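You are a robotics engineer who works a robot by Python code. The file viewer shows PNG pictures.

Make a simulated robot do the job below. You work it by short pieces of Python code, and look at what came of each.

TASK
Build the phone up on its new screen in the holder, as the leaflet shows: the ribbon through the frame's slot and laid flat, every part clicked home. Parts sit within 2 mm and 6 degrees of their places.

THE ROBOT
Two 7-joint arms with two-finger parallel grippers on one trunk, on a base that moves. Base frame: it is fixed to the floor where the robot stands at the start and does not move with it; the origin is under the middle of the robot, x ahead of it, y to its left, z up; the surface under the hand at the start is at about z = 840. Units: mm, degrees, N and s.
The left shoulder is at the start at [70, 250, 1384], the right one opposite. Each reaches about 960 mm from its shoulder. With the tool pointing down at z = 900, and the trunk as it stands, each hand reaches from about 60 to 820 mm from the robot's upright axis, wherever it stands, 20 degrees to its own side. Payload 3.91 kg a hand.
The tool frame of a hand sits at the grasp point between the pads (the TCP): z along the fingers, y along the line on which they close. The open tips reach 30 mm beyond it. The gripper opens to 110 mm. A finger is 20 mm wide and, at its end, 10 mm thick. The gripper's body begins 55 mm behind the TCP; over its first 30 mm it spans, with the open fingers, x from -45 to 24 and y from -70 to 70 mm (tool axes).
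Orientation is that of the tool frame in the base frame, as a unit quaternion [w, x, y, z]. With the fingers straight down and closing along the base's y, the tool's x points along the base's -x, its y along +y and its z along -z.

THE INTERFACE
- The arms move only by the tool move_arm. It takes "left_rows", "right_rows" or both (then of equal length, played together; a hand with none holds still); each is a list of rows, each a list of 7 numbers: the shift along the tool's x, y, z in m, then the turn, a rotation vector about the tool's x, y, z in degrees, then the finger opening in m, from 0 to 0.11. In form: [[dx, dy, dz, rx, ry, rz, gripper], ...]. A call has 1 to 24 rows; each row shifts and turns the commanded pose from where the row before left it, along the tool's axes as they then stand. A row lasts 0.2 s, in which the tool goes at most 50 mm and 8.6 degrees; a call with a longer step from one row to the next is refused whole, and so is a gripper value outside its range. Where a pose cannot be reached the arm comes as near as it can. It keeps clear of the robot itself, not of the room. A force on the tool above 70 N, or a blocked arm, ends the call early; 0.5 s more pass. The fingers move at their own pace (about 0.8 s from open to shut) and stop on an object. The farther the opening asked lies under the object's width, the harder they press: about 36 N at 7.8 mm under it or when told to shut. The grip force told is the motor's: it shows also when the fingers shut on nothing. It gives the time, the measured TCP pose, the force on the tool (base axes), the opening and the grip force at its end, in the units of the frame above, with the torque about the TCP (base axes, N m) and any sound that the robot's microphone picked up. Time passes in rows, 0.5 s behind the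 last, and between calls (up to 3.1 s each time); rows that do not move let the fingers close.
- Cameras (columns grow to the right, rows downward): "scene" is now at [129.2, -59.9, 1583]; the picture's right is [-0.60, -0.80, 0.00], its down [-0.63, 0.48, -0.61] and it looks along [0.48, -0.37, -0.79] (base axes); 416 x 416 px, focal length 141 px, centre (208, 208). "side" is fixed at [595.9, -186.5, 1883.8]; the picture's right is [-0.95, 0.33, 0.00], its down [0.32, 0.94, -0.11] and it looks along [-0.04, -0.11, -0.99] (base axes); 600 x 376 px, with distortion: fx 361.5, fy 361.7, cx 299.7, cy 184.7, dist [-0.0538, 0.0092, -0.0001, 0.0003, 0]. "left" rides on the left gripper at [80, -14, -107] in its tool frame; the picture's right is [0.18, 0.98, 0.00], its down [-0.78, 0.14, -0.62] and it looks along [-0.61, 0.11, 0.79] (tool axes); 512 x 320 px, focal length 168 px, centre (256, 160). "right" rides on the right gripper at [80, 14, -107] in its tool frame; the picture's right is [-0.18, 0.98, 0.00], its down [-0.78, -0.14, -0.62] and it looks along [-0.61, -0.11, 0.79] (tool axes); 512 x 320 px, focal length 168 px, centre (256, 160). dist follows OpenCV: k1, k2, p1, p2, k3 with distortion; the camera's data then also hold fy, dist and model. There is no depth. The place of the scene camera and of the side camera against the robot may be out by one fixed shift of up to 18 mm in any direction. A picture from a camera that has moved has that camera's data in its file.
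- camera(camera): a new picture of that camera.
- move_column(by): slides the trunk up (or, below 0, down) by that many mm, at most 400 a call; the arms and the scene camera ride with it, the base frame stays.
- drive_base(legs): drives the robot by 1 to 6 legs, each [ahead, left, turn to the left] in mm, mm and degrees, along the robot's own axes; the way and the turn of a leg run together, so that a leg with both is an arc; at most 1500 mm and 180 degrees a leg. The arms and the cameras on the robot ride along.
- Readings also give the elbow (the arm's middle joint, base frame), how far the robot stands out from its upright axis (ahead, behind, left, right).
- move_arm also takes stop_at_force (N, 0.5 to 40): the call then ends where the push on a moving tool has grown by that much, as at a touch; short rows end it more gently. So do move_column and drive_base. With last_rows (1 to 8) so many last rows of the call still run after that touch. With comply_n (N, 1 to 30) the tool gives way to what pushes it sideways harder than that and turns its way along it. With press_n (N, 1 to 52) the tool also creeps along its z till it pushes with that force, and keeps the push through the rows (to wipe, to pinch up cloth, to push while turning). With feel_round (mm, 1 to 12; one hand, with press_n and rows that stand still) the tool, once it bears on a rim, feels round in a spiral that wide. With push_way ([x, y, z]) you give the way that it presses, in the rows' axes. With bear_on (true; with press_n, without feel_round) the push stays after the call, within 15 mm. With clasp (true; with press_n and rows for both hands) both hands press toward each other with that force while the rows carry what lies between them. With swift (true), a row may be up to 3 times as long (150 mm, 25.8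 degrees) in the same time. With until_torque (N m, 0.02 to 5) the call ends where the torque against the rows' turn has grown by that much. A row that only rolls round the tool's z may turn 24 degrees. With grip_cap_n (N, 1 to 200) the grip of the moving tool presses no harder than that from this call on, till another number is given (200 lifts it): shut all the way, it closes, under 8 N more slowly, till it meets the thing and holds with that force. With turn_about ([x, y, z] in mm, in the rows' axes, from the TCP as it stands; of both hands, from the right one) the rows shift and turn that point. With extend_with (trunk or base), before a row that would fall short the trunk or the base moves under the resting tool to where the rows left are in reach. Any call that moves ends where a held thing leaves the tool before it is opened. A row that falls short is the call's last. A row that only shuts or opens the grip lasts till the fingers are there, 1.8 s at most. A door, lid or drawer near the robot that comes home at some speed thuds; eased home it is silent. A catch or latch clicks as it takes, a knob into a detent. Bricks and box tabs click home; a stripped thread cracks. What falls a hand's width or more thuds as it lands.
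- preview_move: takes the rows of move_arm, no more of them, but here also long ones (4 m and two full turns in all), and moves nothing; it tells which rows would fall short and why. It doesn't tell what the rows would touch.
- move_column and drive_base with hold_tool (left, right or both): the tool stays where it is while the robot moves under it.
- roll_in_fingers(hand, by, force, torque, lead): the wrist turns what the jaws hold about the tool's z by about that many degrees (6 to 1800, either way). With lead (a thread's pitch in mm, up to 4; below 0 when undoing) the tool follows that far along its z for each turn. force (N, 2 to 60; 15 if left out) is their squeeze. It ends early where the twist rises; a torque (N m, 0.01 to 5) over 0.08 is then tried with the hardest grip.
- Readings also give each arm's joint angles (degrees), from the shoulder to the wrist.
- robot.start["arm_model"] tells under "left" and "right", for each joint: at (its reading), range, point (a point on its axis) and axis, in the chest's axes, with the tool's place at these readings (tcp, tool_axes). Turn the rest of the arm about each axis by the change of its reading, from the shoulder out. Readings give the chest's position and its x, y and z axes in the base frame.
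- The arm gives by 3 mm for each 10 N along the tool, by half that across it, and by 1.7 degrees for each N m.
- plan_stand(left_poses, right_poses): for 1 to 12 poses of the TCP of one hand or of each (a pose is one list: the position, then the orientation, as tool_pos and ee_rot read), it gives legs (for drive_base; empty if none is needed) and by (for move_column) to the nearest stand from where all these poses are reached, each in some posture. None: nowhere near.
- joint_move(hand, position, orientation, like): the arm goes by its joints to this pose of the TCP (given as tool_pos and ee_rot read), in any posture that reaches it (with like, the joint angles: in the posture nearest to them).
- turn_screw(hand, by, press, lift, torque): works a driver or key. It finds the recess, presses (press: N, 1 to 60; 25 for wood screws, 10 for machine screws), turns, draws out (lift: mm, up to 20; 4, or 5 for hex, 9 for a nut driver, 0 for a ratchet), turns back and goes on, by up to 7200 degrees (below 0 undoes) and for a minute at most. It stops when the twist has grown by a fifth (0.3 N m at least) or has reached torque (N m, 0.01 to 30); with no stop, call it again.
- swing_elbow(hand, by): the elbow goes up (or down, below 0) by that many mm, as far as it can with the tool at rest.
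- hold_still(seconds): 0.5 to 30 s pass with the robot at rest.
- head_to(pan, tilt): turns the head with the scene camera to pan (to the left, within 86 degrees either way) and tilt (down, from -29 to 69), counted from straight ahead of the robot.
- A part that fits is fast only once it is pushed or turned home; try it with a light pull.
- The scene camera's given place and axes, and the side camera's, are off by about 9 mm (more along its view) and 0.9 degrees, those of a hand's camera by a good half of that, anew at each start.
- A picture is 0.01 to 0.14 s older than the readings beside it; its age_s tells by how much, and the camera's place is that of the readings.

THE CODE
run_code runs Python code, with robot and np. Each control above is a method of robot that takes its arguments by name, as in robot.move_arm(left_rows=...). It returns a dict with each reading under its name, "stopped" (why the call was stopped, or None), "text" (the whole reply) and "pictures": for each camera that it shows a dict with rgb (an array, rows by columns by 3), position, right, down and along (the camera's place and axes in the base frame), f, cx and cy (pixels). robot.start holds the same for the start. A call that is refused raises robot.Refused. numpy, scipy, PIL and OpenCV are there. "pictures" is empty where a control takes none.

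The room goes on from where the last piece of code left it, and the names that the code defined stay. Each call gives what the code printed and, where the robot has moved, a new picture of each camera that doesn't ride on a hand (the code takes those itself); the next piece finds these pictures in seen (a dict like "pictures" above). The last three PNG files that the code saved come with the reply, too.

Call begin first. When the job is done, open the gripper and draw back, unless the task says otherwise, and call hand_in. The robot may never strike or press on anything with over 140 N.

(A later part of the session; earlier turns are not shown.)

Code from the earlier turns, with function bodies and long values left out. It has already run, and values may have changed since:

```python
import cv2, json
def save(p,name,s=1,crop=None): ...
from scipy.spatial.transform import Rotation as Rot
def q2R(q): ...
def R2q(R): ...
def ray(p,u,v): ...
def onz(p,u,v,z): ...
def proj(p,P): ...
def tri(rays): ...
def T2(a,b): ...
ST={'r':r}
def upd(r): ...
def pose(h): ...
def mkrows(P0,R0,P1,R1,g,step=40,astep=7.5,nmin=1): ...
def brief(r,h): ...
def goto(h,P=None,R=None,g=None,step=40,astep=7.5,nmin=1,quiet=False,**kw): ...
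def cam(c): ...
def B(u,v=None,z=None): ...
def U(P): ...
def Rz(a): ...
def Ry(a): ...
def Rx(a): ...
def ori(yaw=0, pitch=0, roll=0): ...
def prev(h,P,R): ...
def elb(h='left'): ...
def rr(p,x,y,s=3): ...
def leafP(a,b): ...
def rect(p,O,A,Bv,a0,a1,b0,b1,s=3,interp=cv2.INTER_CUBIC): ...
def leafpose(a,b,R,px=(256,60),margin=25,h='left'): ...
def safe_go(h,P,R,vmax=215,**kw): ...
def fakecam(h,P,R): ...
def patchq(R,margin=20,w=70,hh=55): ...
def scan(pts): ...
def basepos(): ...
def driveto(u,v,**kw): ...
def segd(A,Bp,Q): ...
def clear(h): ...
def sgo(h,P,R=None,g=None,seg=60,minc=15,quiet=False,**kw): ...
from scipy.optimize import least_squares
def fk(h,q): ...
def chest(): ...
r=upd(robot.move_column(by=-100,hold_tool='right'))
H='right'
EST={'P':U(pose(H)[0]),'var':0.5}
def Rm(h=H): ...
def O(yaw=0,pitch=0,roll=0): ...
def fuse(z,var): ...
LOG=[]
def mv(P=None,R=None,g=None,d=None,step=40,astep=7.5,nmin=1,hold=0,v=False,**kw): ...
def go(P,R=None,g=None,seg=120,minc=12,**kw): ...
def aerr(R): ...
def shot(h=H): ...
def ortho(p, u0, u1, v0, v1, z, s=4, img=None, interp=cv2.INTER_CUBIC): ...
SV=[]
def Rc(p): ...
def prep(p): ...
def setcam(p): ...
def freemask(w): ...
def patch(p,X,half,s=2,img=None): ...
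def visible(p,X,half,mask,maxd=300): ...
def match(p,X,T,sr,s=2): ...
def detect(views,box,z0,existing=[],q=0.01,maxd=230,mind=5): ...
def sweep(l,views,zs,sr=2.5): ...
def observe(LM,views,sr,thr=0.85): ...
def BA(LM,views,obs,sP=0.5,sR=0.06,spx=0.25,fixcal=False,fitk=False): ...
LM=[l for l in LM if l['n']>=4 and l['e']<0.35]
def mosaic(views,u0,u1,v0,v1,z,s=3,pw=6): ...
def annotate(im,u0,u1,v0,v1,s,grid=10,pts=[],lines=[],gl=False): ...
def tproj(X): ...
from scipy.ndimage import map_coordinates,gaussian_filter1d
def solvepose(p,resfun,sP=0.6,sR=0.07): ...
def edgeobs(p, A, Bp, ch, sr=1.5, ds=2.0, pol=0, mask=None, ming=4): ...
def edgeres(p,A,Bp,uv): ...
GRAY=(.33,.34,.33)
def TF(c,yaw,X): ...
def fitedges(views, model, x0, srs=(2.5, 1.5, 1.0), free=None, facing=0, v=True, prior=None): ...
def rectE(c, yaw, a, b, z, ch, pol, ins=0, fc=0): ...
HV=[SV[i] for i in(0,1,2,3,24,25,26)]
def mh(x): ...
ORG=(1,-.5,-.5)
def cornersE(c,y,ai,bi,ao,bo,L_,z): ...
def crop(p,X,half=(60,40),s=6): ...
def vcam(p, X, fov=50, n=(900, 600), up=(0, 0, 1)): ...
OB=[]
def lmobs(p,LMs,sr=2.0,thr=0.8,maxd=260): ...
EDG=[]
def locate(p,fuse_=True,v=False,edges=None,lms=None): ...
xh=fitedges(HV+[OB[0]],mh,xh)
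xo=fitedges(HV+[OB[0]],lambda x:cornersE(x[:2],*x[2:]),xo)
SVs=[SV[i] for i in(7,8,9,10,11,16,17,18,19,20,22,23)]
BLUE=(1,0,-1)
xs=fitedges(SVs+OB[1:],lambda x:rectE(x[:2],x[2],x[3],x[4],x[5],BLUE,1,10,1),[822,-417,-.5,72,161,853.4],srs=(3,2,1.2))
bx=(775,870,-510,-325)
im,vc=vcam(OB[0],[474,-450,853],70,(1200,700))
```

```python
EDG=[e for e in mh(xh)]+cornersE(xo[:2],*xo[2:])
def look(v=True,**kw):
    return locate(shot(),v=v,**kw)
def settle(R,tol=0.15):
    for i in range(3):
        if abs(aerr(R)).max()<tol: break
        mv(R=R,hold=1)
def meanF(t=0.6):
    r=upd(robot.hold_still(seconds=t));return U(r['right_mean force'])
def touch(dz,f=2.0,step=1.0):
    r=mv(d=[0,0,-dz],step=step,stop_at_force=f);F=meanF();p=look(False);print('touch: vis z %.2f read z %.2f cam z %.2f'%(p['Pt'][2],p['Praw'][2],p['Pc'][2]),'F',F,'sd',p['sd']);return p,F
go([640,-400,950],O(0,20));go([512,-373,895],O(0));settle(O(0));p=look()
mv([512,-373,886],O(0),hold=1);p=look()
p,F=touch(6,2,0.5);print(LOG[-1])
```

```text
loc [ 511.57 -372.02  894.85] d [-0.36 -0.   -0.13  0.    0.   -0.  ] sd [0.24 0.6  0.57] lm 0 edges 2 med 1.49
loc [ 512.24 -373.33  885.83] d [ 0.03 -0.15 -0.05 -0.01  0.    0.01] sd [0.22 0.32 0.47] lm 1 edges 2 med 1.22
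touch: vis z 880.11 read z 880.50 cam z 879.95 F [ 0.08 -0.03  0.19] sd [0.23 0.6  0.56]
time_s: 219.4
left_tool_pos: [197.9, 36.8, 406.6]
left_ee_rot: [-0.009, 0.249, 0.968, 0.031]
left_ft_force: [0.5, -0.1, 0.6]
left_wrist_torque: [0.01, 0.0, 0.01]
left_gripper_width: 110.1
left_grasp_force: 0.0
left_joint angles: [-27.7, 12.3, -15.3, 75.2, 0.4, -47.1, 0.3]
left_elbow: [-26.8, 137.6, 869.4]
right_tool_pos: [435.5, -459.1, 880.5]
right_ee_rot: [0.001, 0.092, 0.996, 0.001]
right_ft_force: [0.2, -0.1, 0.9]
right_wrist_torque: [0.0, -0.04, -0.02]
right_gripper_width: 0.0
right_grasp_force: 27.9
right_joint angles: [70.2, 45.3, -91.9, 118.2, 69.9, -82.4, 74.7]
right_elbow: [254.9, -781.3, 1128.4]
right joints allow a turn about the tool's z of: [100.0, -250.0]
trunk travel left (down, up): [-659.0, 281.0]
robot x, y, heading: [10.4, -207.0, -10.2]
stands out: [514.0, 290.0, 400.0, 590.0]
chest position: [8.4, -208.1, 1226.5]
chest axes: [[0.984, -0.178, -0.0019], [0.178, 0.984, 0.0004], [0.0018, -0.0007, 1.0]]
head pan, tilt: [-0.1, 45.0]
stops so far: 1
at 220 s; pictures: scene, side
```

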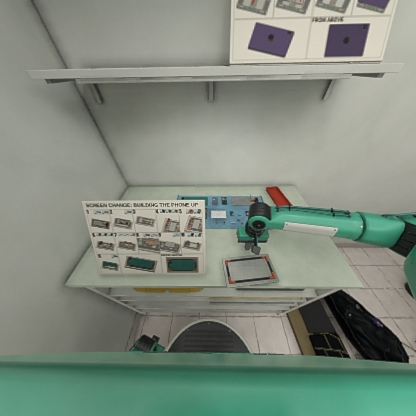

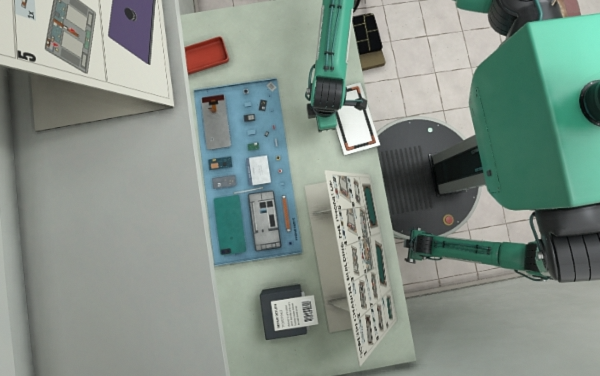

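```python
for t in LOG[-8:]:
    print(' | '.join(l for l in t.split('\n') if l.startswith(('time_s','right_tool','right_ee','right_ft','right_wrist','right_joint a','right_elbow')) or not l.startswith(('left_','right_','trunk','robot x','stands','chest','head','stops','right joints'))))
mv(d=[0,0,70],hold=1)
p=prep(shot());save(np.rot90(p['rgb'],2).copy(),'a.png',2)
save(cam('side'),'b.png',5,(280,50,420,200))
```

```text
time_s: 212.1 | right_tool_pos: [557.8, -511.5, 951.0] | right_ee_rot: [0.174, 0.091, 0.98, -0.013] | right_ft_force: [-1.0, -0.6, 0.4] | right_wrist_torque: [0.0, 0.06, 0.03] | right_joint angles: [77.5, 46.5, -88.8, 111.1, 60.4, -77.5, 68.1] | right_elbow: [259.5, -788.2, 1161.1]
time_s: 213.0 | right_tool_pos: [495.2, -483.7, 922.2] | right_ee_rot: [0.085, 0.092, 0.992, -0.009] | right_ft_force: [0.9, -0.2, -0.3] | right_wrist_torque: [0.02, 0.0, 0.01] | right_joint angles: [74.7, 46.0, -90.0, 115.5, 66.2, -81.6, 71.6] | right_elbow: [259.3, -785.4, 1150.6]
time_s: 213.7 | right_tool_pos: [435.7, -458.7, 895.5] | right_ee_rot: [0.003, 0.092, 0.996, -0.001] | right_ft_force: [0.3, 0.5, -0.4] | right_wrist_torque: [0.02, 0.0, 0.02] | right_joint angles: [70.9, 45.4, -90.7, 119.2, 70.9, -84.3, 75.2] | right_elbow: [256.7, -779.3, 1129.1]
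time_s: 215.0 | right_tool_pos: [435.8, -458.6, 895.0] | right_ee_rot: [-0.002, 0.089, 0.996, 0.0] | right_ft_force: [-0.3, -0.7, 0.6] | right_wrist_torque: [0.01, -0.02, 0.0] | right_joint angles: [70.9, 45.3, -90.6, 118.9, 71.4, -84.3, 74.7] | right_elbow: [257.8, -779.9, 1128.6]
time_s: 215.5 | right_tool_pos: [435.9, -458.7, 895.0] | right_ee_rot: [-0.002, 0.09, 0.996, 0.0] | right_ft_force: [0.2, 0.7, -0.3] | right_wrist_torque: [0.03, -0.02, 0.0] | right_joint angles: [70.8, 45.3, -90.6, 118.9, 71.4, -84.3, 74.7] | right_elbow: [257.8, -779.9, 1128.6]
time_s: 216.2 | right_tool_pos: [434.8, -460.2, 894.4] | right_ee_rot: [0.001, 0.094, 0.996, -0.001] | right_ft_force: [-1.0, 1.0, -0.1] | right_wrist_torque: [0.02, 0.0, 0.0] | right_joint angles: [70.8, 45.5, -90.5, 119.1, 70.9, -84.2, 75.2] | right_elbow: [256.9, -780.1, 1132.8]
time_s: 216.8 | right_tool_pos: [436.0, -460.7, 885.1] | right_ee_rot: [0.001, 0.091, 0.996, 0.002] | right_ft_force: [0.4, -0.4, -0.9] | right_wrist_torque: [0.01, -0.01, 0.0] | right_joint angles: [70.7, 45.5, -91.7, 118.6, 70.5, -82.8, 74.7] | right_elbow: [255.2, -780.0, 1126.8]
time_s: 219.4 | right_tool_pos: [435.5, -459.1, 880.5] | right_ee_rot: [0.001, 0.092, 0.996, 0.001] | right_ft_force: [0.2, -0.1, 0.9] | right_wrist_torque: [0.0, -0.04, -0.02] | right_joint angles: [70.2, 45.3, -91.9, 118.2, 69.9, -82.4, 74.7] | right_elbow: [254.9, -781.3, 1128.4]
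at 221 s; pictures: scene, side, a.png, b.png
```

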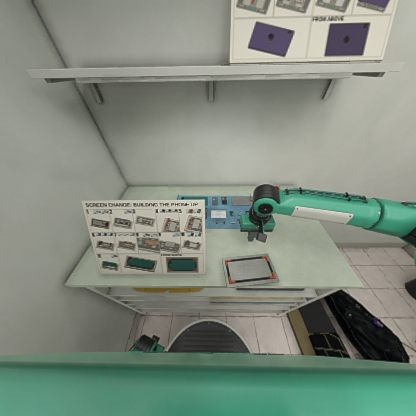

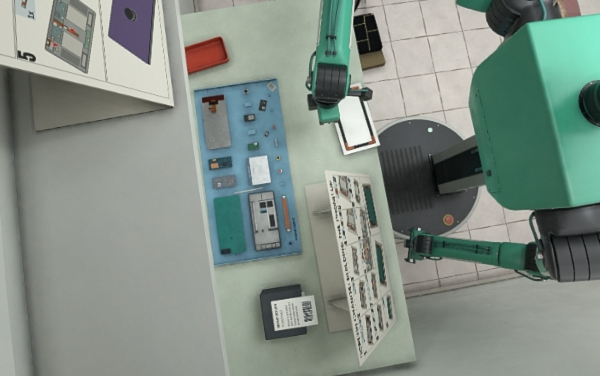

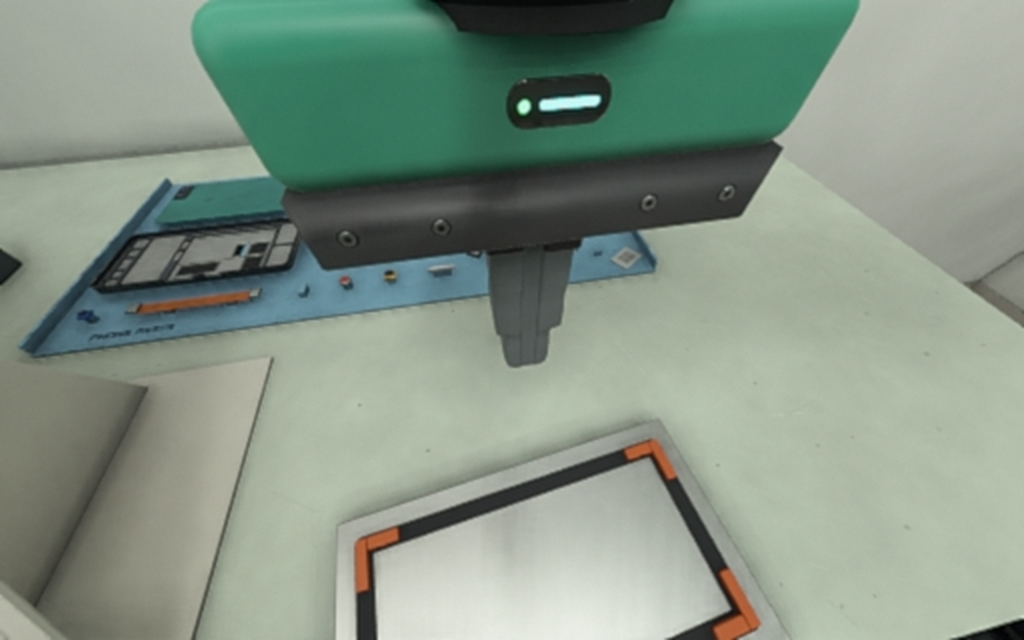

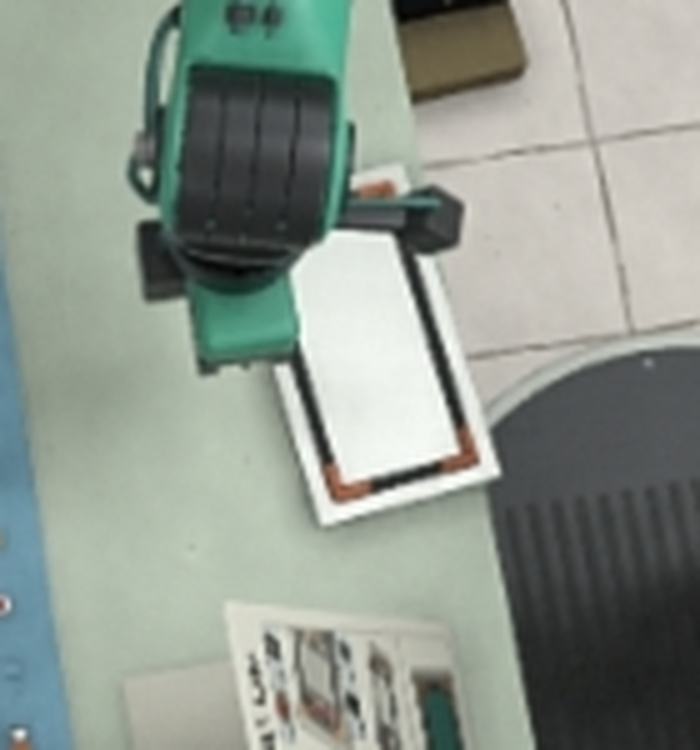

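```python
EDG=[];LM=[l for l in LM if l['X'][0]>575 or l['X'][2]<842]
HV0=HV;xh0=xh.copy();xo0=xo.copy()
HV=[]
for u,v,z,o in [(480,-370,925,O(10)),(440,-365,915,O(10)),(480,-400,915,O(-30)),(440,-330,915,O(60)),(700,-350,930,O(0))]:
    go([u,v,z],o,hold=1);HV.append(look());print(ST['r']['right_joint angles'],round(min(clear(H).values())))
bx=(330,580,-500,-230)
annotate(mosaic(HV[:2],*bx,852.5,4),*bx,4,20).save('a.png')
bx=(600,890,-540,-100)
annotate(mosaic(HV[4:],*bx,850,3),*bx,3,20,pts=[(l['X'],'') for l in LM]).save('b.png')
```

```text
loc [ 479.62 -370.58  925.48] d [0. 0. 0. 0. 0. 0.] sd [0.6 0.6 0.6] lm 0 edges 0 med None
[73.9, 47.1, -90.6, 126.1, 73.6, -86.2, 69.8] 106
loc [ 439.71 -365.49  915.15] d [0. 0. 0. 0. 0. 0.] sd [0.6 0.6 0.6] lm 0 edges 0 med None
[71.4, 47.5, -91.9, 131.5, 70.1, -86.6, 75.2] 103
loc [ 480.08 -400.8   914.59] d [-0.06 -0.67 -0.32 -0.02  0.01 -0.01] sd [0.41 0.31 0.51] lm 1 edges 0 med 0.3
[70.8, 51.4, -88.4, 126.1, 72.4, -86.7, 105.1] 134
loc [ 441.17 -329.33  915.34] d [0. 0. 0. 0. 0. 0.] sd [0.6 0.6 0.6] lm 0 edges 0 med None
[76.5, 40.8, -96.7, 129.6, 72.2, -84.8, 30.5] 67
loc [ 700.4  -349.8   930.59] d [ 0.04  0.01 -0.09  0.01  0.02 -0.06] sd [0.1  0.09 0.07] lm 87 edges 0 med 0.43
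[78.8, 30.3, -88.2, 84.0, 80.4, -85.4, 54.0] 144
at 231 s; pictures: scene, side, a.png, b.png
```

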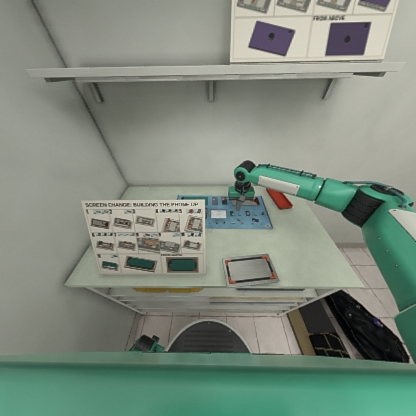

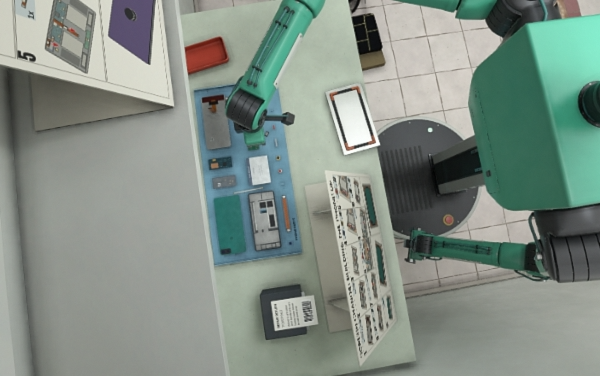

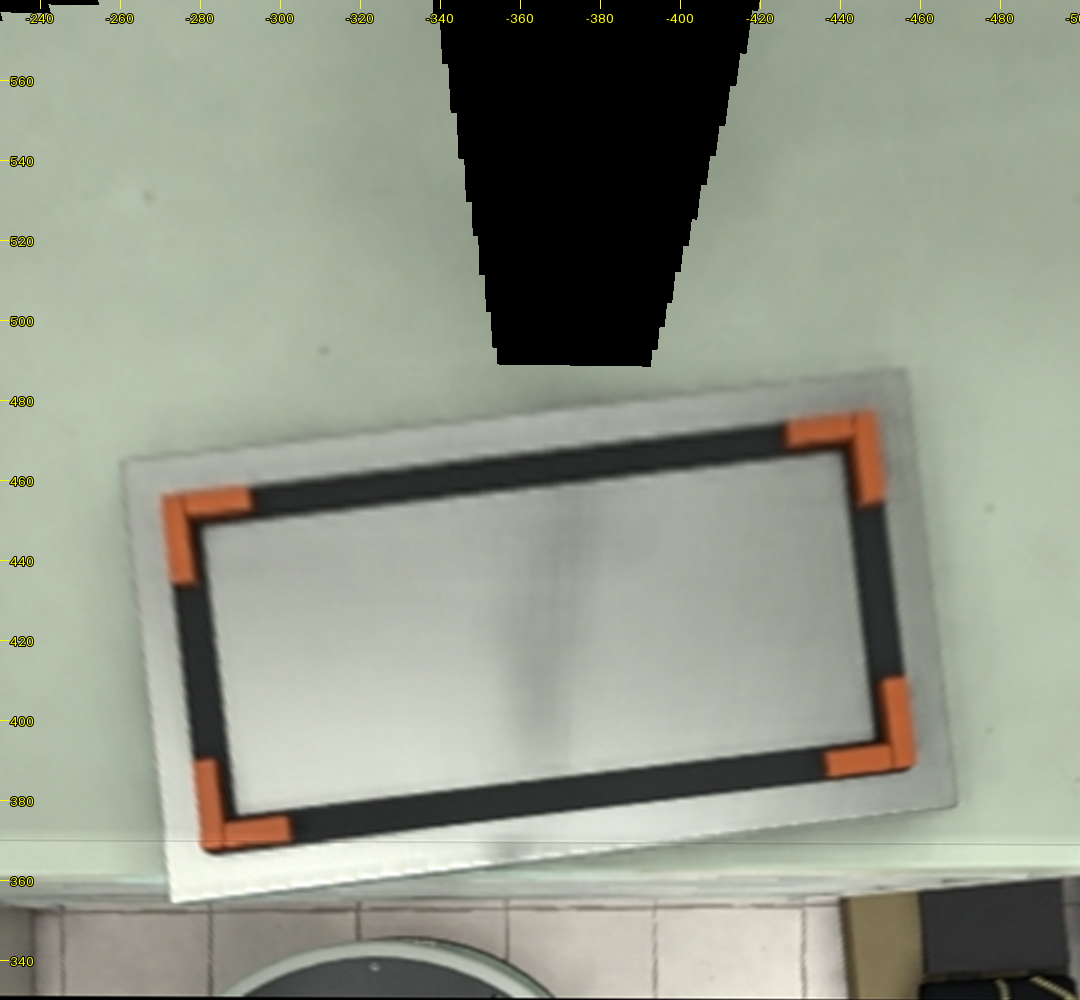

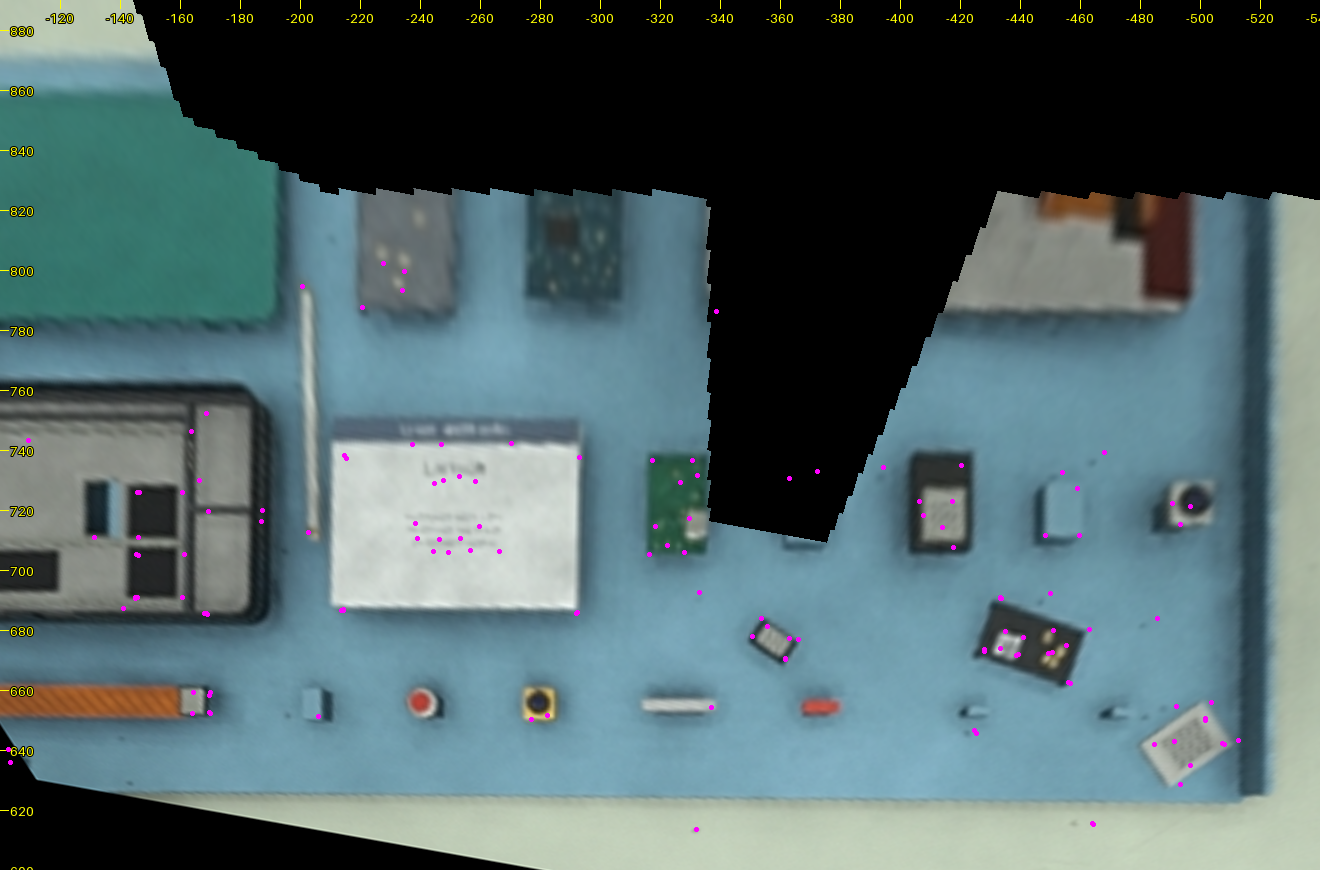

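```python
def fith(views,c,yaw):
    a=fitedges(views,mh,np.r_[c,yaw,xh0[3:]],free=[0,1,2]);b=fitedges(views,lambda x:cornersE(x[:2],*x[2:]),np.r_[a[:3],xo0[3:]],free=[0,1,2]);return (a[:3]+b[:3])/2
hp=fith(HV[:4],[421.7,-364],6.8);HP1=hp.copy()
go([500,-365,940],O(0),g=100);go([340,-364,915],O(0));settle(O(0))
r=mv([340,-364,875.5],step=10,stop_at_force=4,v=True)
if not r['stopped']:
    r=mv([375,-364,875.5],step=3,stop_at_force=25,v=True)
    p=look();save(np.rot90(p['rgb'],2).copy(),'a.png',2)
```

```text
fit [ 421.43 -364.69    6.88   72.75  161.13  852.99  852.49   90.3   179.3 ] med px 0.144 n [0, 0, 180, 0, 189, 48, 99, 64, 195, 60, 144, 74]
fit [ 421.26 -364.73    6.89   75.65  164.27   87.83  176.74   22.23  856.4 ] med px 0.245 n [30, 31, 0, 0, 0, 0, 34, 40, 0, 0, 0, 0, 10, 28, 6, 0, 18, 0, 20, 30, 4, 0, 12, 0]
P [ 352.47 -364.17  916.8 ] F [ 0.46 -0.83  0.5 ] w 100.4 gf 0.1 right hand out of reach, approached as far as the arm can: row 3 (row 3: joint 4 at its end (1 is at the shoulder); short by 13.0 mm and 0.0 degrees)
Traceback (most recent call last):
  File "code40", line 5, in <module>
    go([500,-365,940],O(0),g=100);go([340,-364,915],O(0));settle(O(0))
                                  ~~^^^^^^^^^^^^^^^^^^^^^
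  File "code28", line 38, in go
    if np.linalg.norm(EST['P']-Pi)>3.5: raise Exception('fell short %s %s'%(EST['P'],Pi))
                                        ^^^^^^^^^^^^^^^^^^^^^^^^^^^^^^^^^^^^^^^^^^^^^^^^^
Exception: fell short [ 352.47 -364.17  916.8 ] [ 340. -364.  915.]
at 235 s; pictures: scene, side
```

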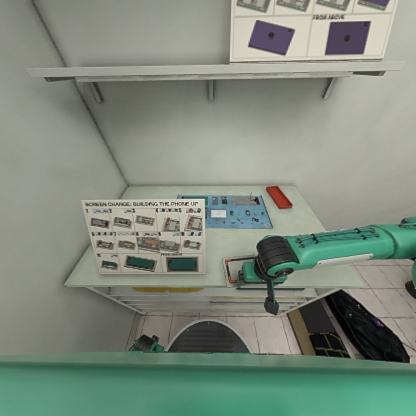

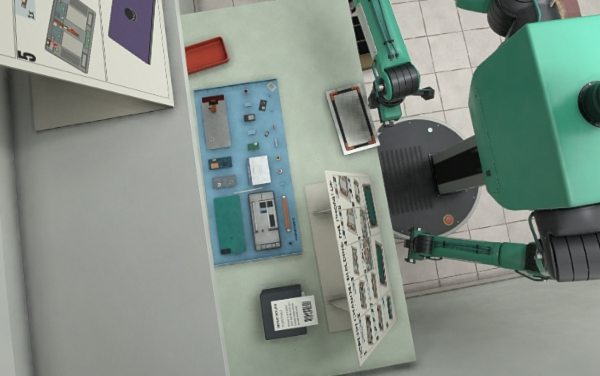

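```python
def resync(var=0.5):
    upd(robot.hold_still(seconds=0.5));EST['P']=U(pose(H)[0]);EST['var']=var
r=upd(robot.move_column(by=50,hold_tool='right'));resync()
go([340,-364,905],O(0));settle(O(0))
r=mv([340,-364,875.5],step=10,stop_at_force=4,v=True)
if not r['stopped']:
    r=mv([375,-364,875.5],step=3,stop_at_force=25,v=True)
    p=look();save(np.rot90(p['rgb'],2).copy(),'a.png',2)
```

```text
P [ 340.12 -363.99  875.65] F [ 0.05  0.82 -0.5 ] w 100.4 gf 0.1
P [ 370.44 -363.48  877.  ] F [-12.21   0.58   3.3 ] w 100.5 gf 0.3
loc [ 370.34 -363.17  877.04] d [0. 0. 0. 0. 0. 0.] sd [0.6 0.6 0.6] lm 0 edges 0 med None
at 242 s; pictures: scene, side, a.png
```

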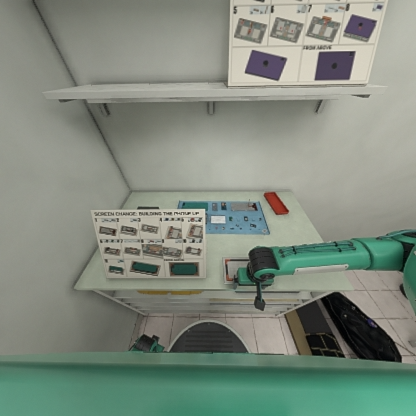

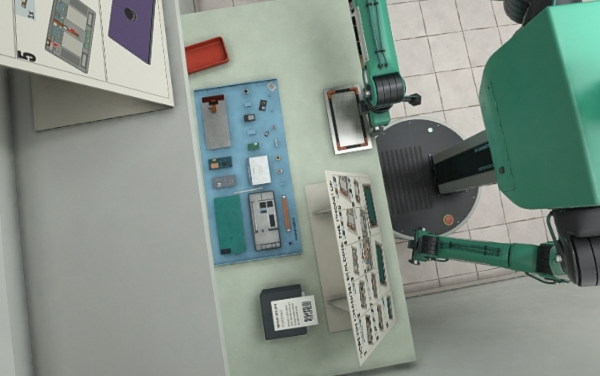

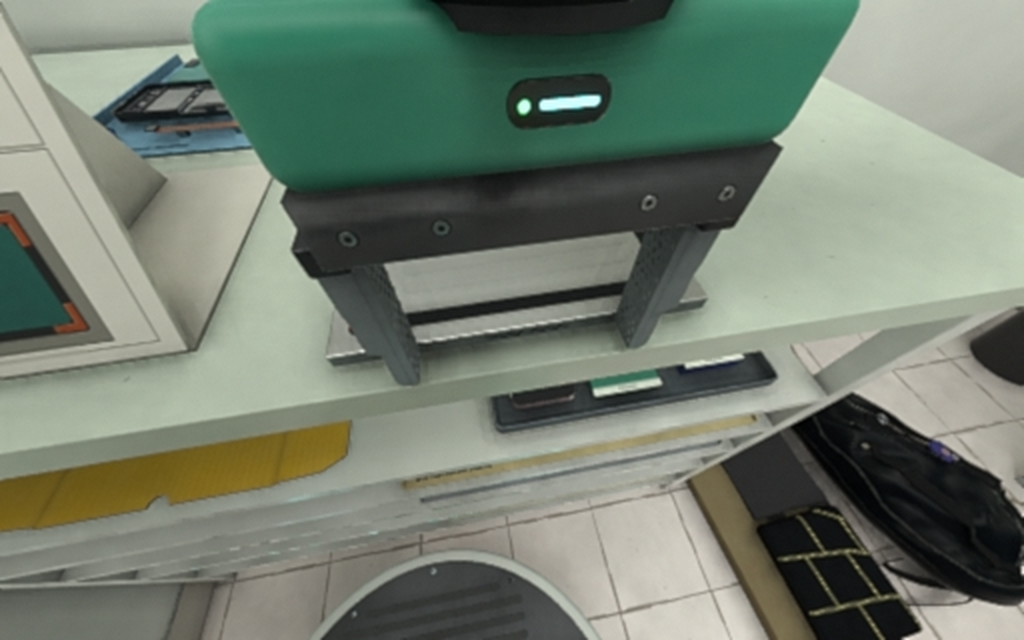

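```python
r=upd(robot.move_arm(right_rows=[[-0.003,0,0,0,0,0,0.1]]*10,stop_at_force=15));brief(r,H);print(U(r['right_tool_pos']))
r=upd(robot.move_arm(right_rows=[[0.005,0,0,0,0,0,0.1]]*2));resync()
mv(d=[0,0,40]);go([500,-368,920],O(0),g=0);mv(hold=1)
HV=[look()];bx=(380,560,-490,-250)
annotate(mosaic(HV,*bx,852.5,4),*bx,4,20).save('a.png')
```

```text
right pos [306.6, -428.4, 875.9] F [0.0, -0.4, 0.8] T [-0.01, 0.04, -0.03] w 100.4 gf 0.0 stop stopped in row 5 (right hand): the force on the tool changed by as much as was asked; the commanded pose now lies on the row's line, as far along as the tool got
[ 379.54 -365.35  875.9 ]
loc [ 499.93 -369.49  920.48] d [0. 0. 0. 0. 0. 0.] sd [0.6 0.6 0.6] lm 0 edges 0 med None
at 248 s; pictures: scene, side, a.png
```

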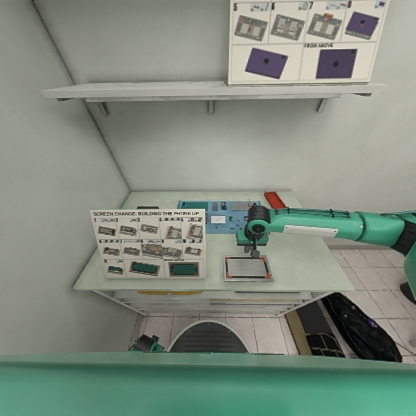

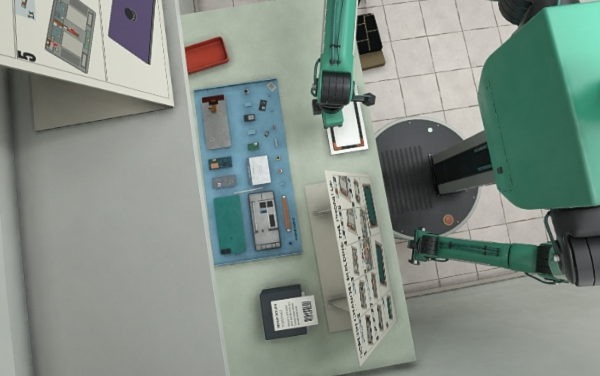

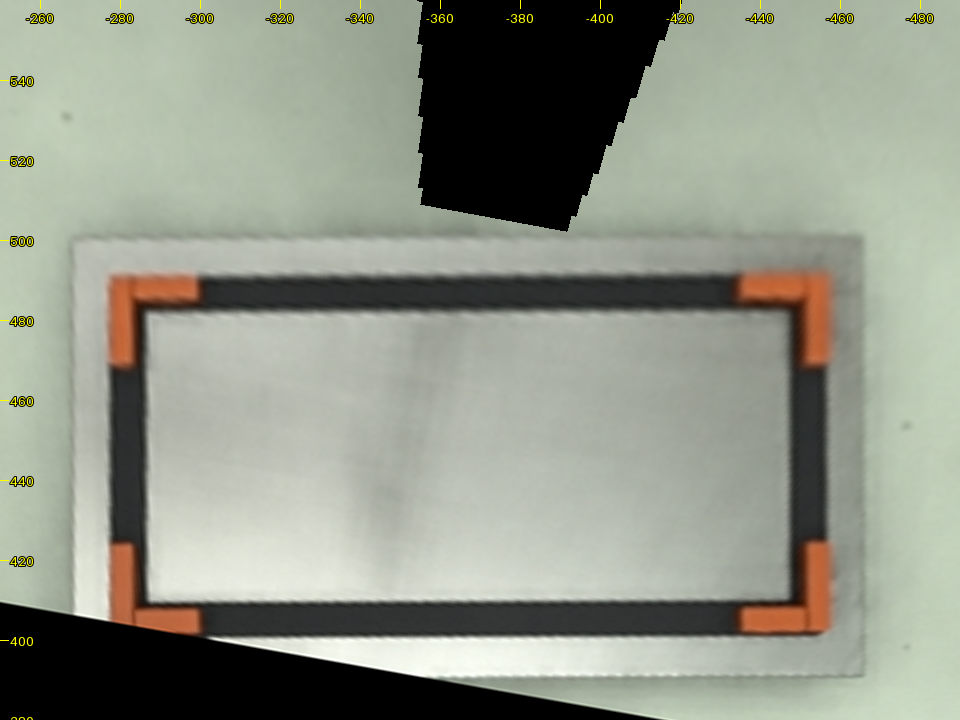

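```python
go([420,-367,915],O(0),g=100);go([370,-367,900],O(0));settle(O(0));mv([370,-367,875.5],step=10,stop_at_force=4)
r=upd(robot.move_arm(right_rows=[[-0.002,0,0,0,0,0,0.1]]*17,stop_at_force=35));brief(r,H);print(U(r['right_tool_pos']))
r=upd(robot.move_arm(right_rows=[[0.006,0,0,0,0,0,0.1]]*2));resync()
mv(d=[0,0,40]);go([510,-368,920],O(0),g=0);mv(hold=1)
HV=[look()];bx=(380,560,-490,-250)
annotate(mosaic(HV,*bx,852.5,4),*bx,4,20).save('a.png')
```

```text
right pos [326.1, -432.8, 876.4] F [-13.4, 1.6, 5.4] T [-0.07, 0.25, -0.05] w 99.9 gf 0.1 stop None
[ 399.51 -366.13  876.4 ]
loc [ 509.47 -368.88  919.07] d [-0.45  0.15 -0.21 -0.    0.01  0.01] sd [0.37 0.31 0.5 ] lm 2 edges 0 med 0.12
at 260 s; pictures: scene, side, a.png
```

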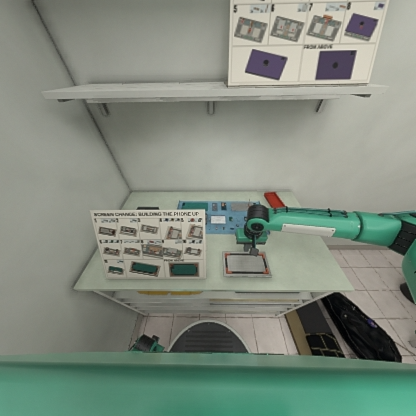

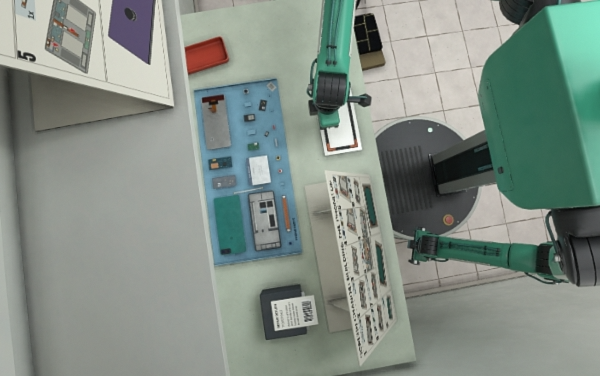

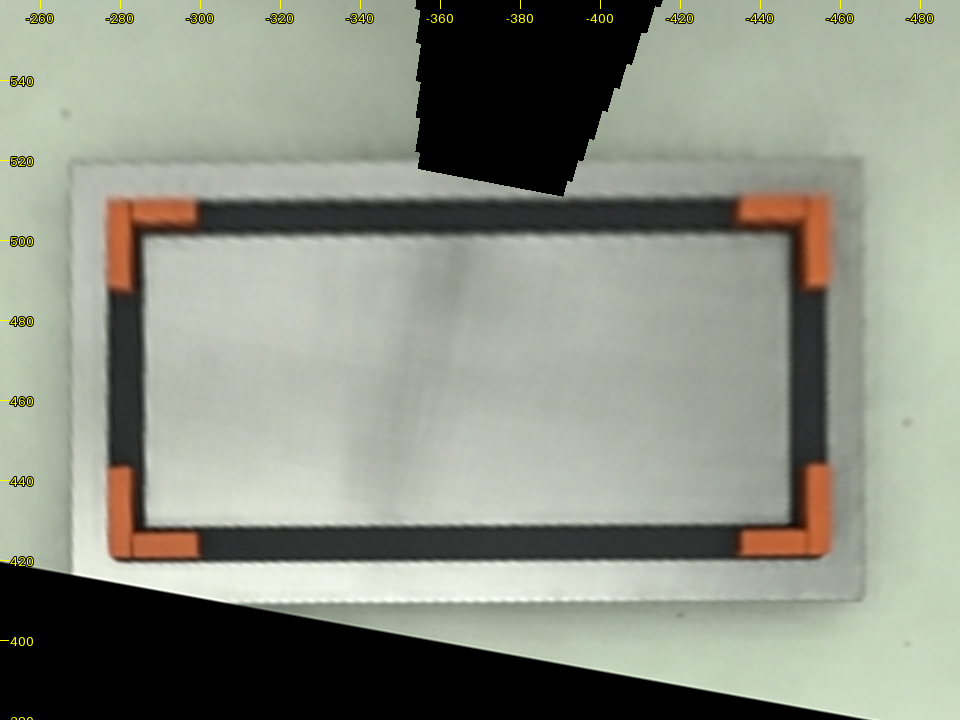

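```python
for u,v,z,o in [(480,-367,900,O(0)),(480,-400,900,O(-45)),(470,-420,900,O(-90)),(470,-330,900,O(50)),(466,-330,900,O(90))]:
    go([u,v,z],o,hold=1);HV.append(look(False))
hp=fith(HV,[465.2,-367],0.1)
for it in range(3):
    xh=fitedges(HV,mh,np.r_[hp,xh0[3:]] if it==0 else xh,srs=(1.5,1.));xo=fitedges(HV,lambda x:cornersE(x[:2],*x[2:]),np.r_[hp,xo0[3:]] if it==0 else xo,srs=(1.5,1.))
    EDG=mh(xh)+cornersE(xo[:2],*xo[2:])
    for p in HV: locate(p,False,it==2)
go([465,-367,895],O(0));settle(O(0));p=look()
mv([465,-367,886],O(0),hold=1);p=look()
p,F=touch(6,2,0.5)
```

```text
fit [ 465.14 -366.67    0.2    72.75  161.13  852.99  852.49   90.3   179.3 ] med px 0.106 n [0, 0, 240, 0, 287, 58, 180, 58, 294, 68, 250, 73]
fit [ 465.02 -366.81    0.32   75.65  164.27   87.83  176.74   22.23  856.4 ] med px 0.172 n [30, 30, 0, 0, 0, 0, 46, 40, 0, 0, 0, 0, 20, 40, 8, 0, 18, 0, 30, 33, 8, 0, 22, 0]
fit [ 465.18 -366.69    0.21   72.6   161.14  852.34  852.37   90.69  179.91] med px 0.093 n [0, 0, 240, 0, 287, 58, 180, 58, 294, 68, 250, 74]
fit [ 464.93 -366.82    0.29   74.78  164.27   88.    176.8    22.6   856.13] med px 0.152 n [30, 30, 0, 0, 0, 0, 46, 40, 0, 0, 0, 0, 20, 40, 8, 0, 21, 0, 30, 33, 8, 0, 26, 0]
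fit [ 465.19 -366.69    0.23   72.72  161.1   852.5   852.37   90.49  179.75] med px 0.023 n [0, 0, 240, 0, 287, 58, 180, 58, 295, 68, 250, 74]
fit [ 465.02 -366.78    0.25   75.2   164.27   87.92  176.85   22.41  856.12] med px 0.07 n [30, 30, 0, 0, 0, 0, 46, 40, 0, 0, 0, 0, 20, 40, 8, 0, 21, 0, 30, 34, 8, 0, 26, 0]
fit [ 465.19 -366.69    0.23   72.73  161.08  852.51  852.38   90.48  179.74] med px 0.022 n [0, 0, 240, 0, 287, 58, 180, 58, 295, 68, 250, 74]
fit [ 465.04 -366.78    0.24   75.27  164.27   87.94  176.89   22.39  856.09] med px 0.069 n [30, 30, 0, 0, 0, 0, 46, 40, 0, 0, 0, 0, 20, 40, 8, 0, 21, 0, 30, 34, 8, 0, 26, 0]
loc [ 509.71 -368.84  918.99] d [-0.21  0.19 -0.29  0.05  0.01  0.02] sd [0.07 0.11 0.07] lm 2 edges 20 med 0.1
loc [ 479.19 -366.32  900.46] d [-0.74  0.43  0.34  0.04  0.01 -0.  ] sd [0.06 0.09 0.06] lm 2 edges 17 med 0.19
loc [ 479.55 -400.35  900.03] d [-0.54 -0.87  0.22 -0.01  0.02  0.04] sd [0.07 0.08 0.07] lm 1 edges 15 med 0.1
loc [ 469.23 -419.48  900.71] d [-0.1   0.07  0.45 -0.02 -0.09 -0.01] sd [0.07 0.15 0.11] lm 5 edges 7 med 0.12
loc [ 469.75 -330.22  899.66] d [-0.43  0.13  0.22  0.04  0.02  0.06] sd [0.08 0.1  0.08] lm 0 edges 15 med 0.14
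loc [ 466.11 -330.12  899.98] d [ 0.2   0.02 -0.1  -0.01 -0.    0.08] sd [0.07 0.21 0.14] lm 3 edges 8 med 0.12
loc [ 465.12 -366.69  894.97] d [ 0.28 -0.02  0.44  0.01  0.05 -0.06] sd [0.07 0.09 0.07] lm 2 edges 17 med 0.21
loc [ 465.2  -368.11  885.74] d [ 0.6  -0.66 -0.33 -0.01  0.05 -0.03] sd [0.06 0.08 0.06] lm 2 edges 17 med 0.18
P [ 465.37 -368.12  881.6 ] F [ 0.02 -0.1   0.2 ] w 0.0 gf 27.2 stopped in row 10 (right hand): the force on the tool changed by as much as was asked; the commanded pose now lies on the row's line, as far along as the tool got
touch: vis z 882.32 read z 881.60 cam z 883.06 F [-0.24 -0.3   0.21] sd [0.06 0.08 0.06]
at 282 s; pictures: scene, side
```

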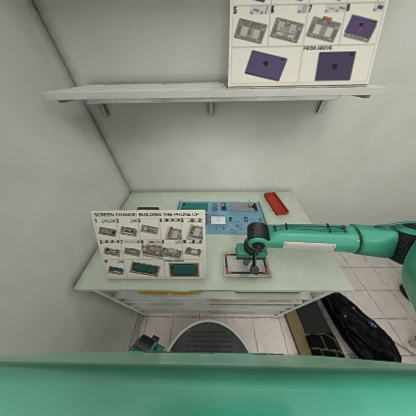

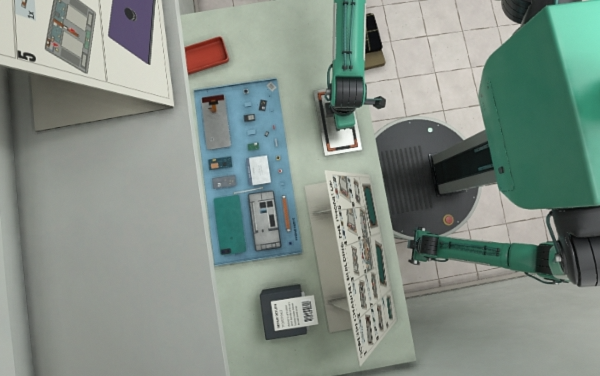

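```python
mv(d=[0,0,5]);mv([506,-367,887],hold=1);p=look();p,F=touch(6,2,0.5)
mv(d=[0,0,8]);mv([480,-367,895],hold=1);p0=look()
for d in [(0,0,-3),(0,0,-3),(1,0,0),(1,0,0),(-1,0,0),(-1,0,0),(0,1,0),(0,1,0),(0,-1,0),(0,-1,0),(0,0,3),(0,0,-1),(0,0,-1),(0,0,-1),(.4,.4,0),(-.4,-.4,0),(0,0,0)]:
    r=upd(robot.move_arm(right_rows=[[*(Rm().T@np.array(d)/1000),0,0,0,0]]+[[0]*7]));p=look(False)
    print(d,p['Pt']-p0['Pt'],np.degrees(Rot.from_matrix(p['Rt']@p0['Rt'].T).as_rotvec()),r['right_joint angles']);p0=p
```

```text
loc [ 505.42 -367.49  886.89] d [-0.3  -0.64  0.19 -0.02  0.04  0.04] sd [0.04 0.08 0.06] lm 1 edges 20 med 0.19
P [ 505.56 -367.23  881.9 ] F [0.25 0.86 1.5 ] w 0.0 gf 27.1 stopped in row 11 (right hand): the force on the tool changed by as much as was asked; the commanded pose now lies on the row's line, as far along as the tool got
touch: vis z 882.76 read z 881.90 cam z 883.10 F [0.68 0.68 1.2 ] sd [0.03 0.08 0.06]
loc [ 480.58 -367.07  894.98] d [ 0.7  -0.16 -0.1   0.02  0.03 -0.05] sd [0.06 0.09 0.06] lm 2 edges 17 med 0.19
(0, 0, -3) [-0.5  -0.33 -2.79] [-0.    0.05  0.01] [66.6, 45.1, -95.2, 120.3, 64.6, -79.7, 78.1]
(0, 0, -3) [-0.21  0.8  -2.92] [0.02 0.02 0.03] [66.3, 44.9, -95.3, 120.0, 64.3, -79.5, 78.1]
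(1, 0, 0) [ 0.87 -0.33  0.13] [ 0.07 -0.    0.01] [66.3, 44.9, -95.3, 119.9, 64.3, -79.5, 78.0]
(1, 0, 0) [ 1.49 -0.46 -0.11] [-0.03 -0.07 -0.01] [66.4, 44.9, -95.2, 119.7, 64.4, -79.4, 77.8]
(-1, 0, 0) [-1.23  0.73 -0.8 ] [-0.02  0.05 -0.02] [66.2, 44.9, -95.3, 119.8, 64.2, -79.4, 78.0]
(-1, 0, 0) [-0.33 -0.55  0.28] [ 0.02 -0.01  0.  ] [66.3, 45.0, -95.3, 119.9, 64.2, -79.4, 78.0]
(0, 1, 0) [-0.08  0.63  0.14] [-0.02 -0.01 -0.  ] [66.3, 44.9, -95.2, 119.9, 64.2, -79.5, 78.0]
(0, 1, 0) [-0.11  0.85  0.29] [ 0.03 -0.    0.02] [66.3, 44.8, -95.2, 119.9, 64.3, -79.5, 78.1]
(0, -1, 0) [ 0.   -0.01 -0.01] [-0. -0. -0.] [66.3, 44.8, -95.2, 119.9, 64.3, -79.5, 78.1]
(0, -1, 0) [-0.16 -1.38 -0.87] [-0.02  0.03 -0.02] [66.2, 45.0, -95.3, 119.9, 64.2, -79.4, 78.0]
(0, 0, 3) [-0.23  0.6   3.43] [ 0.   -0.06  0.03] [66.4, 45.0, -95.1, 120.2, 64.4, -79.7, 78.1]
(0, 0, -1) [-0.15 -0.26 -0.73] [-0.02  0.03 -0.03] [66.3, 45.0, -95.1, 120.2, 64.4, -79.7, 78.1]
(0, 0, -1) [-0.16 -0.29 -0.92] [-0.01  0.01 -0.01] [66.2, 45.0, -95.1, 120.1, 64.3, -79.6, 78.1]
(0, 0, -1) [-0.15 -0.42 -0.99] [0.03 0.01 0.01] [66.2, 45.1, -95.2, 120.1, 64.2, -79.5, 78.0]
(0.4, 0.4, 0) [0.9  0.73 0.15] [-0.04 -0.04 -0.01] [66.2, 44.9, -95.1, 119.9, 64.3, -79.6, 78.0]
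(-0.4, -0.4, 0) [-0.14 -0.2  -0.67] [0.05 0.04 0.02] [66.1, 45.0, -95.2, 119.9, 64.2, -79.5, 78.0]
(0, 0, 0) [-0.01 -0.11 -0.15] [-0.03 -0.01 -0.01] [66.1, 45.0, -95.2, 119.9, 64.2, -79.5, 78.0]
at 297 s; pictures: scene, side
```

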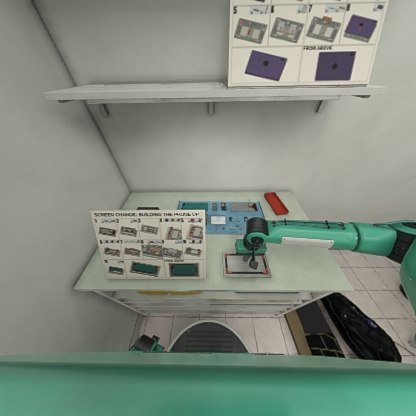

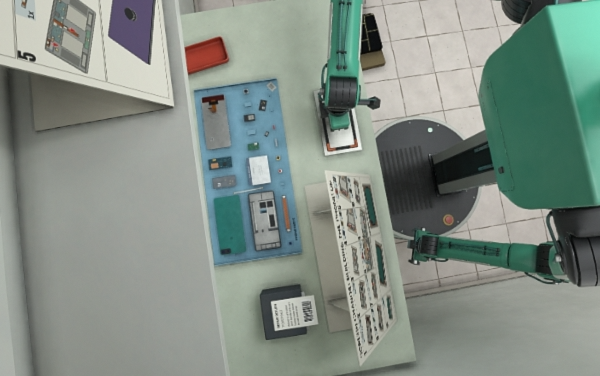

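```python
NB=(1,0,-0.63)
def boxE(c,yaw,a,b,z0,z1,ch,pol,ins=1.5):
    return rectE(c,yaw,a,b,z1,ch,pol,ins,1)+rectE(c,yaw,a,b,z0,ch,pol,ins,-1)
def servo(P,R,tol=0.25,n=6,tz=None,v=True,**kw):
    P=np.array(P,float);tz=tol if tz is None else tz
    for i in range(n+1):
        p=look(False,**kw);e=P-EST['P'];a=aerr(R)
        if (abs(e[:2]).max()<tol and abs(e[2])<tz and abs(a).max()<0.3) or i==n: break
        k=1 if np.linalg.norm(e)>1 else 0.8
        mv(EST['P']+k*e,R if abs(a).max()>0.2 else None,hold=1)
    if v: print('servo n',i,'err',-e,'ang',a,'sd',p['sd'])
    return p
go([520,-380,950],O(30));go([740,-416,960],O(90),g=90)
V=[]
for P,o in [([820,-400,960],O(90)),([820,-350,935],O(90)),([815,-416,930],O(90))]:
    go(P,o,hold=1);V.append(look());print(ST['r']['right_joint angles'])
xs=fitedges(SVs+OB[1:]+V,lambda x:boxE(x[:2],x[2],x[3],x[4],x[5],x[6],NB,1,8),[820.4,-415.8,-.58,71.2,160.2,851.4,853.3],srs=(2,1.2),free=[0,1,2,3,4,6])
bx=(770,875,-515,-320)
annotate(mosaic(V,*bx,853.3,7),*bx,7,10,lines=[(e[:2],(255,0,0)) for e in rectE(xs[:2],xs[2],xs[3],xs[4],0,0,0)]).save('a.png')
save(np.rot90(V[-1]['rgb'],2).copy(),'b.png',2)
```

```text
loc [ 819.94 -400.2   960.58] d [-0.4   0.06  0.61 -0.01  0.04 -0.02] sd [0.23 0.21 0.43] lm 16 edges 0 med 0.48
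[80.7, 20.5, -91.5, 51.0, 85.8, -80.6, -58.6]
loc [ 819.86 -349.65  934.65] d [-0.04  0.44 -0.22  0.02 -0.    0.04] sd [0.19 0.19 0.34] lm 21 edges 0 med 0.76
[79.4, 14.5, -93.2, 46.8, 86.1, -78.6, -56.9]
loc [ 814.93 -414.66  929.02] d [-0.4   1.17 -0.49  0.02 -0.01 -0.04] sd [0.18 0.18 0.31] lm 29 edges 0 med 0.54
[78.7, 21.5, -92.9, 50.7, 85.9, -77.7, -60.0]
fit [ 819.92 -416.25   -0.51   70.45  159.96  851.4   853.74] med px 0.09 n [412, 191, 200, 80, 0, 75, 625, 27]
at 305 s; pictures: scene, side, a.png, b.png
```

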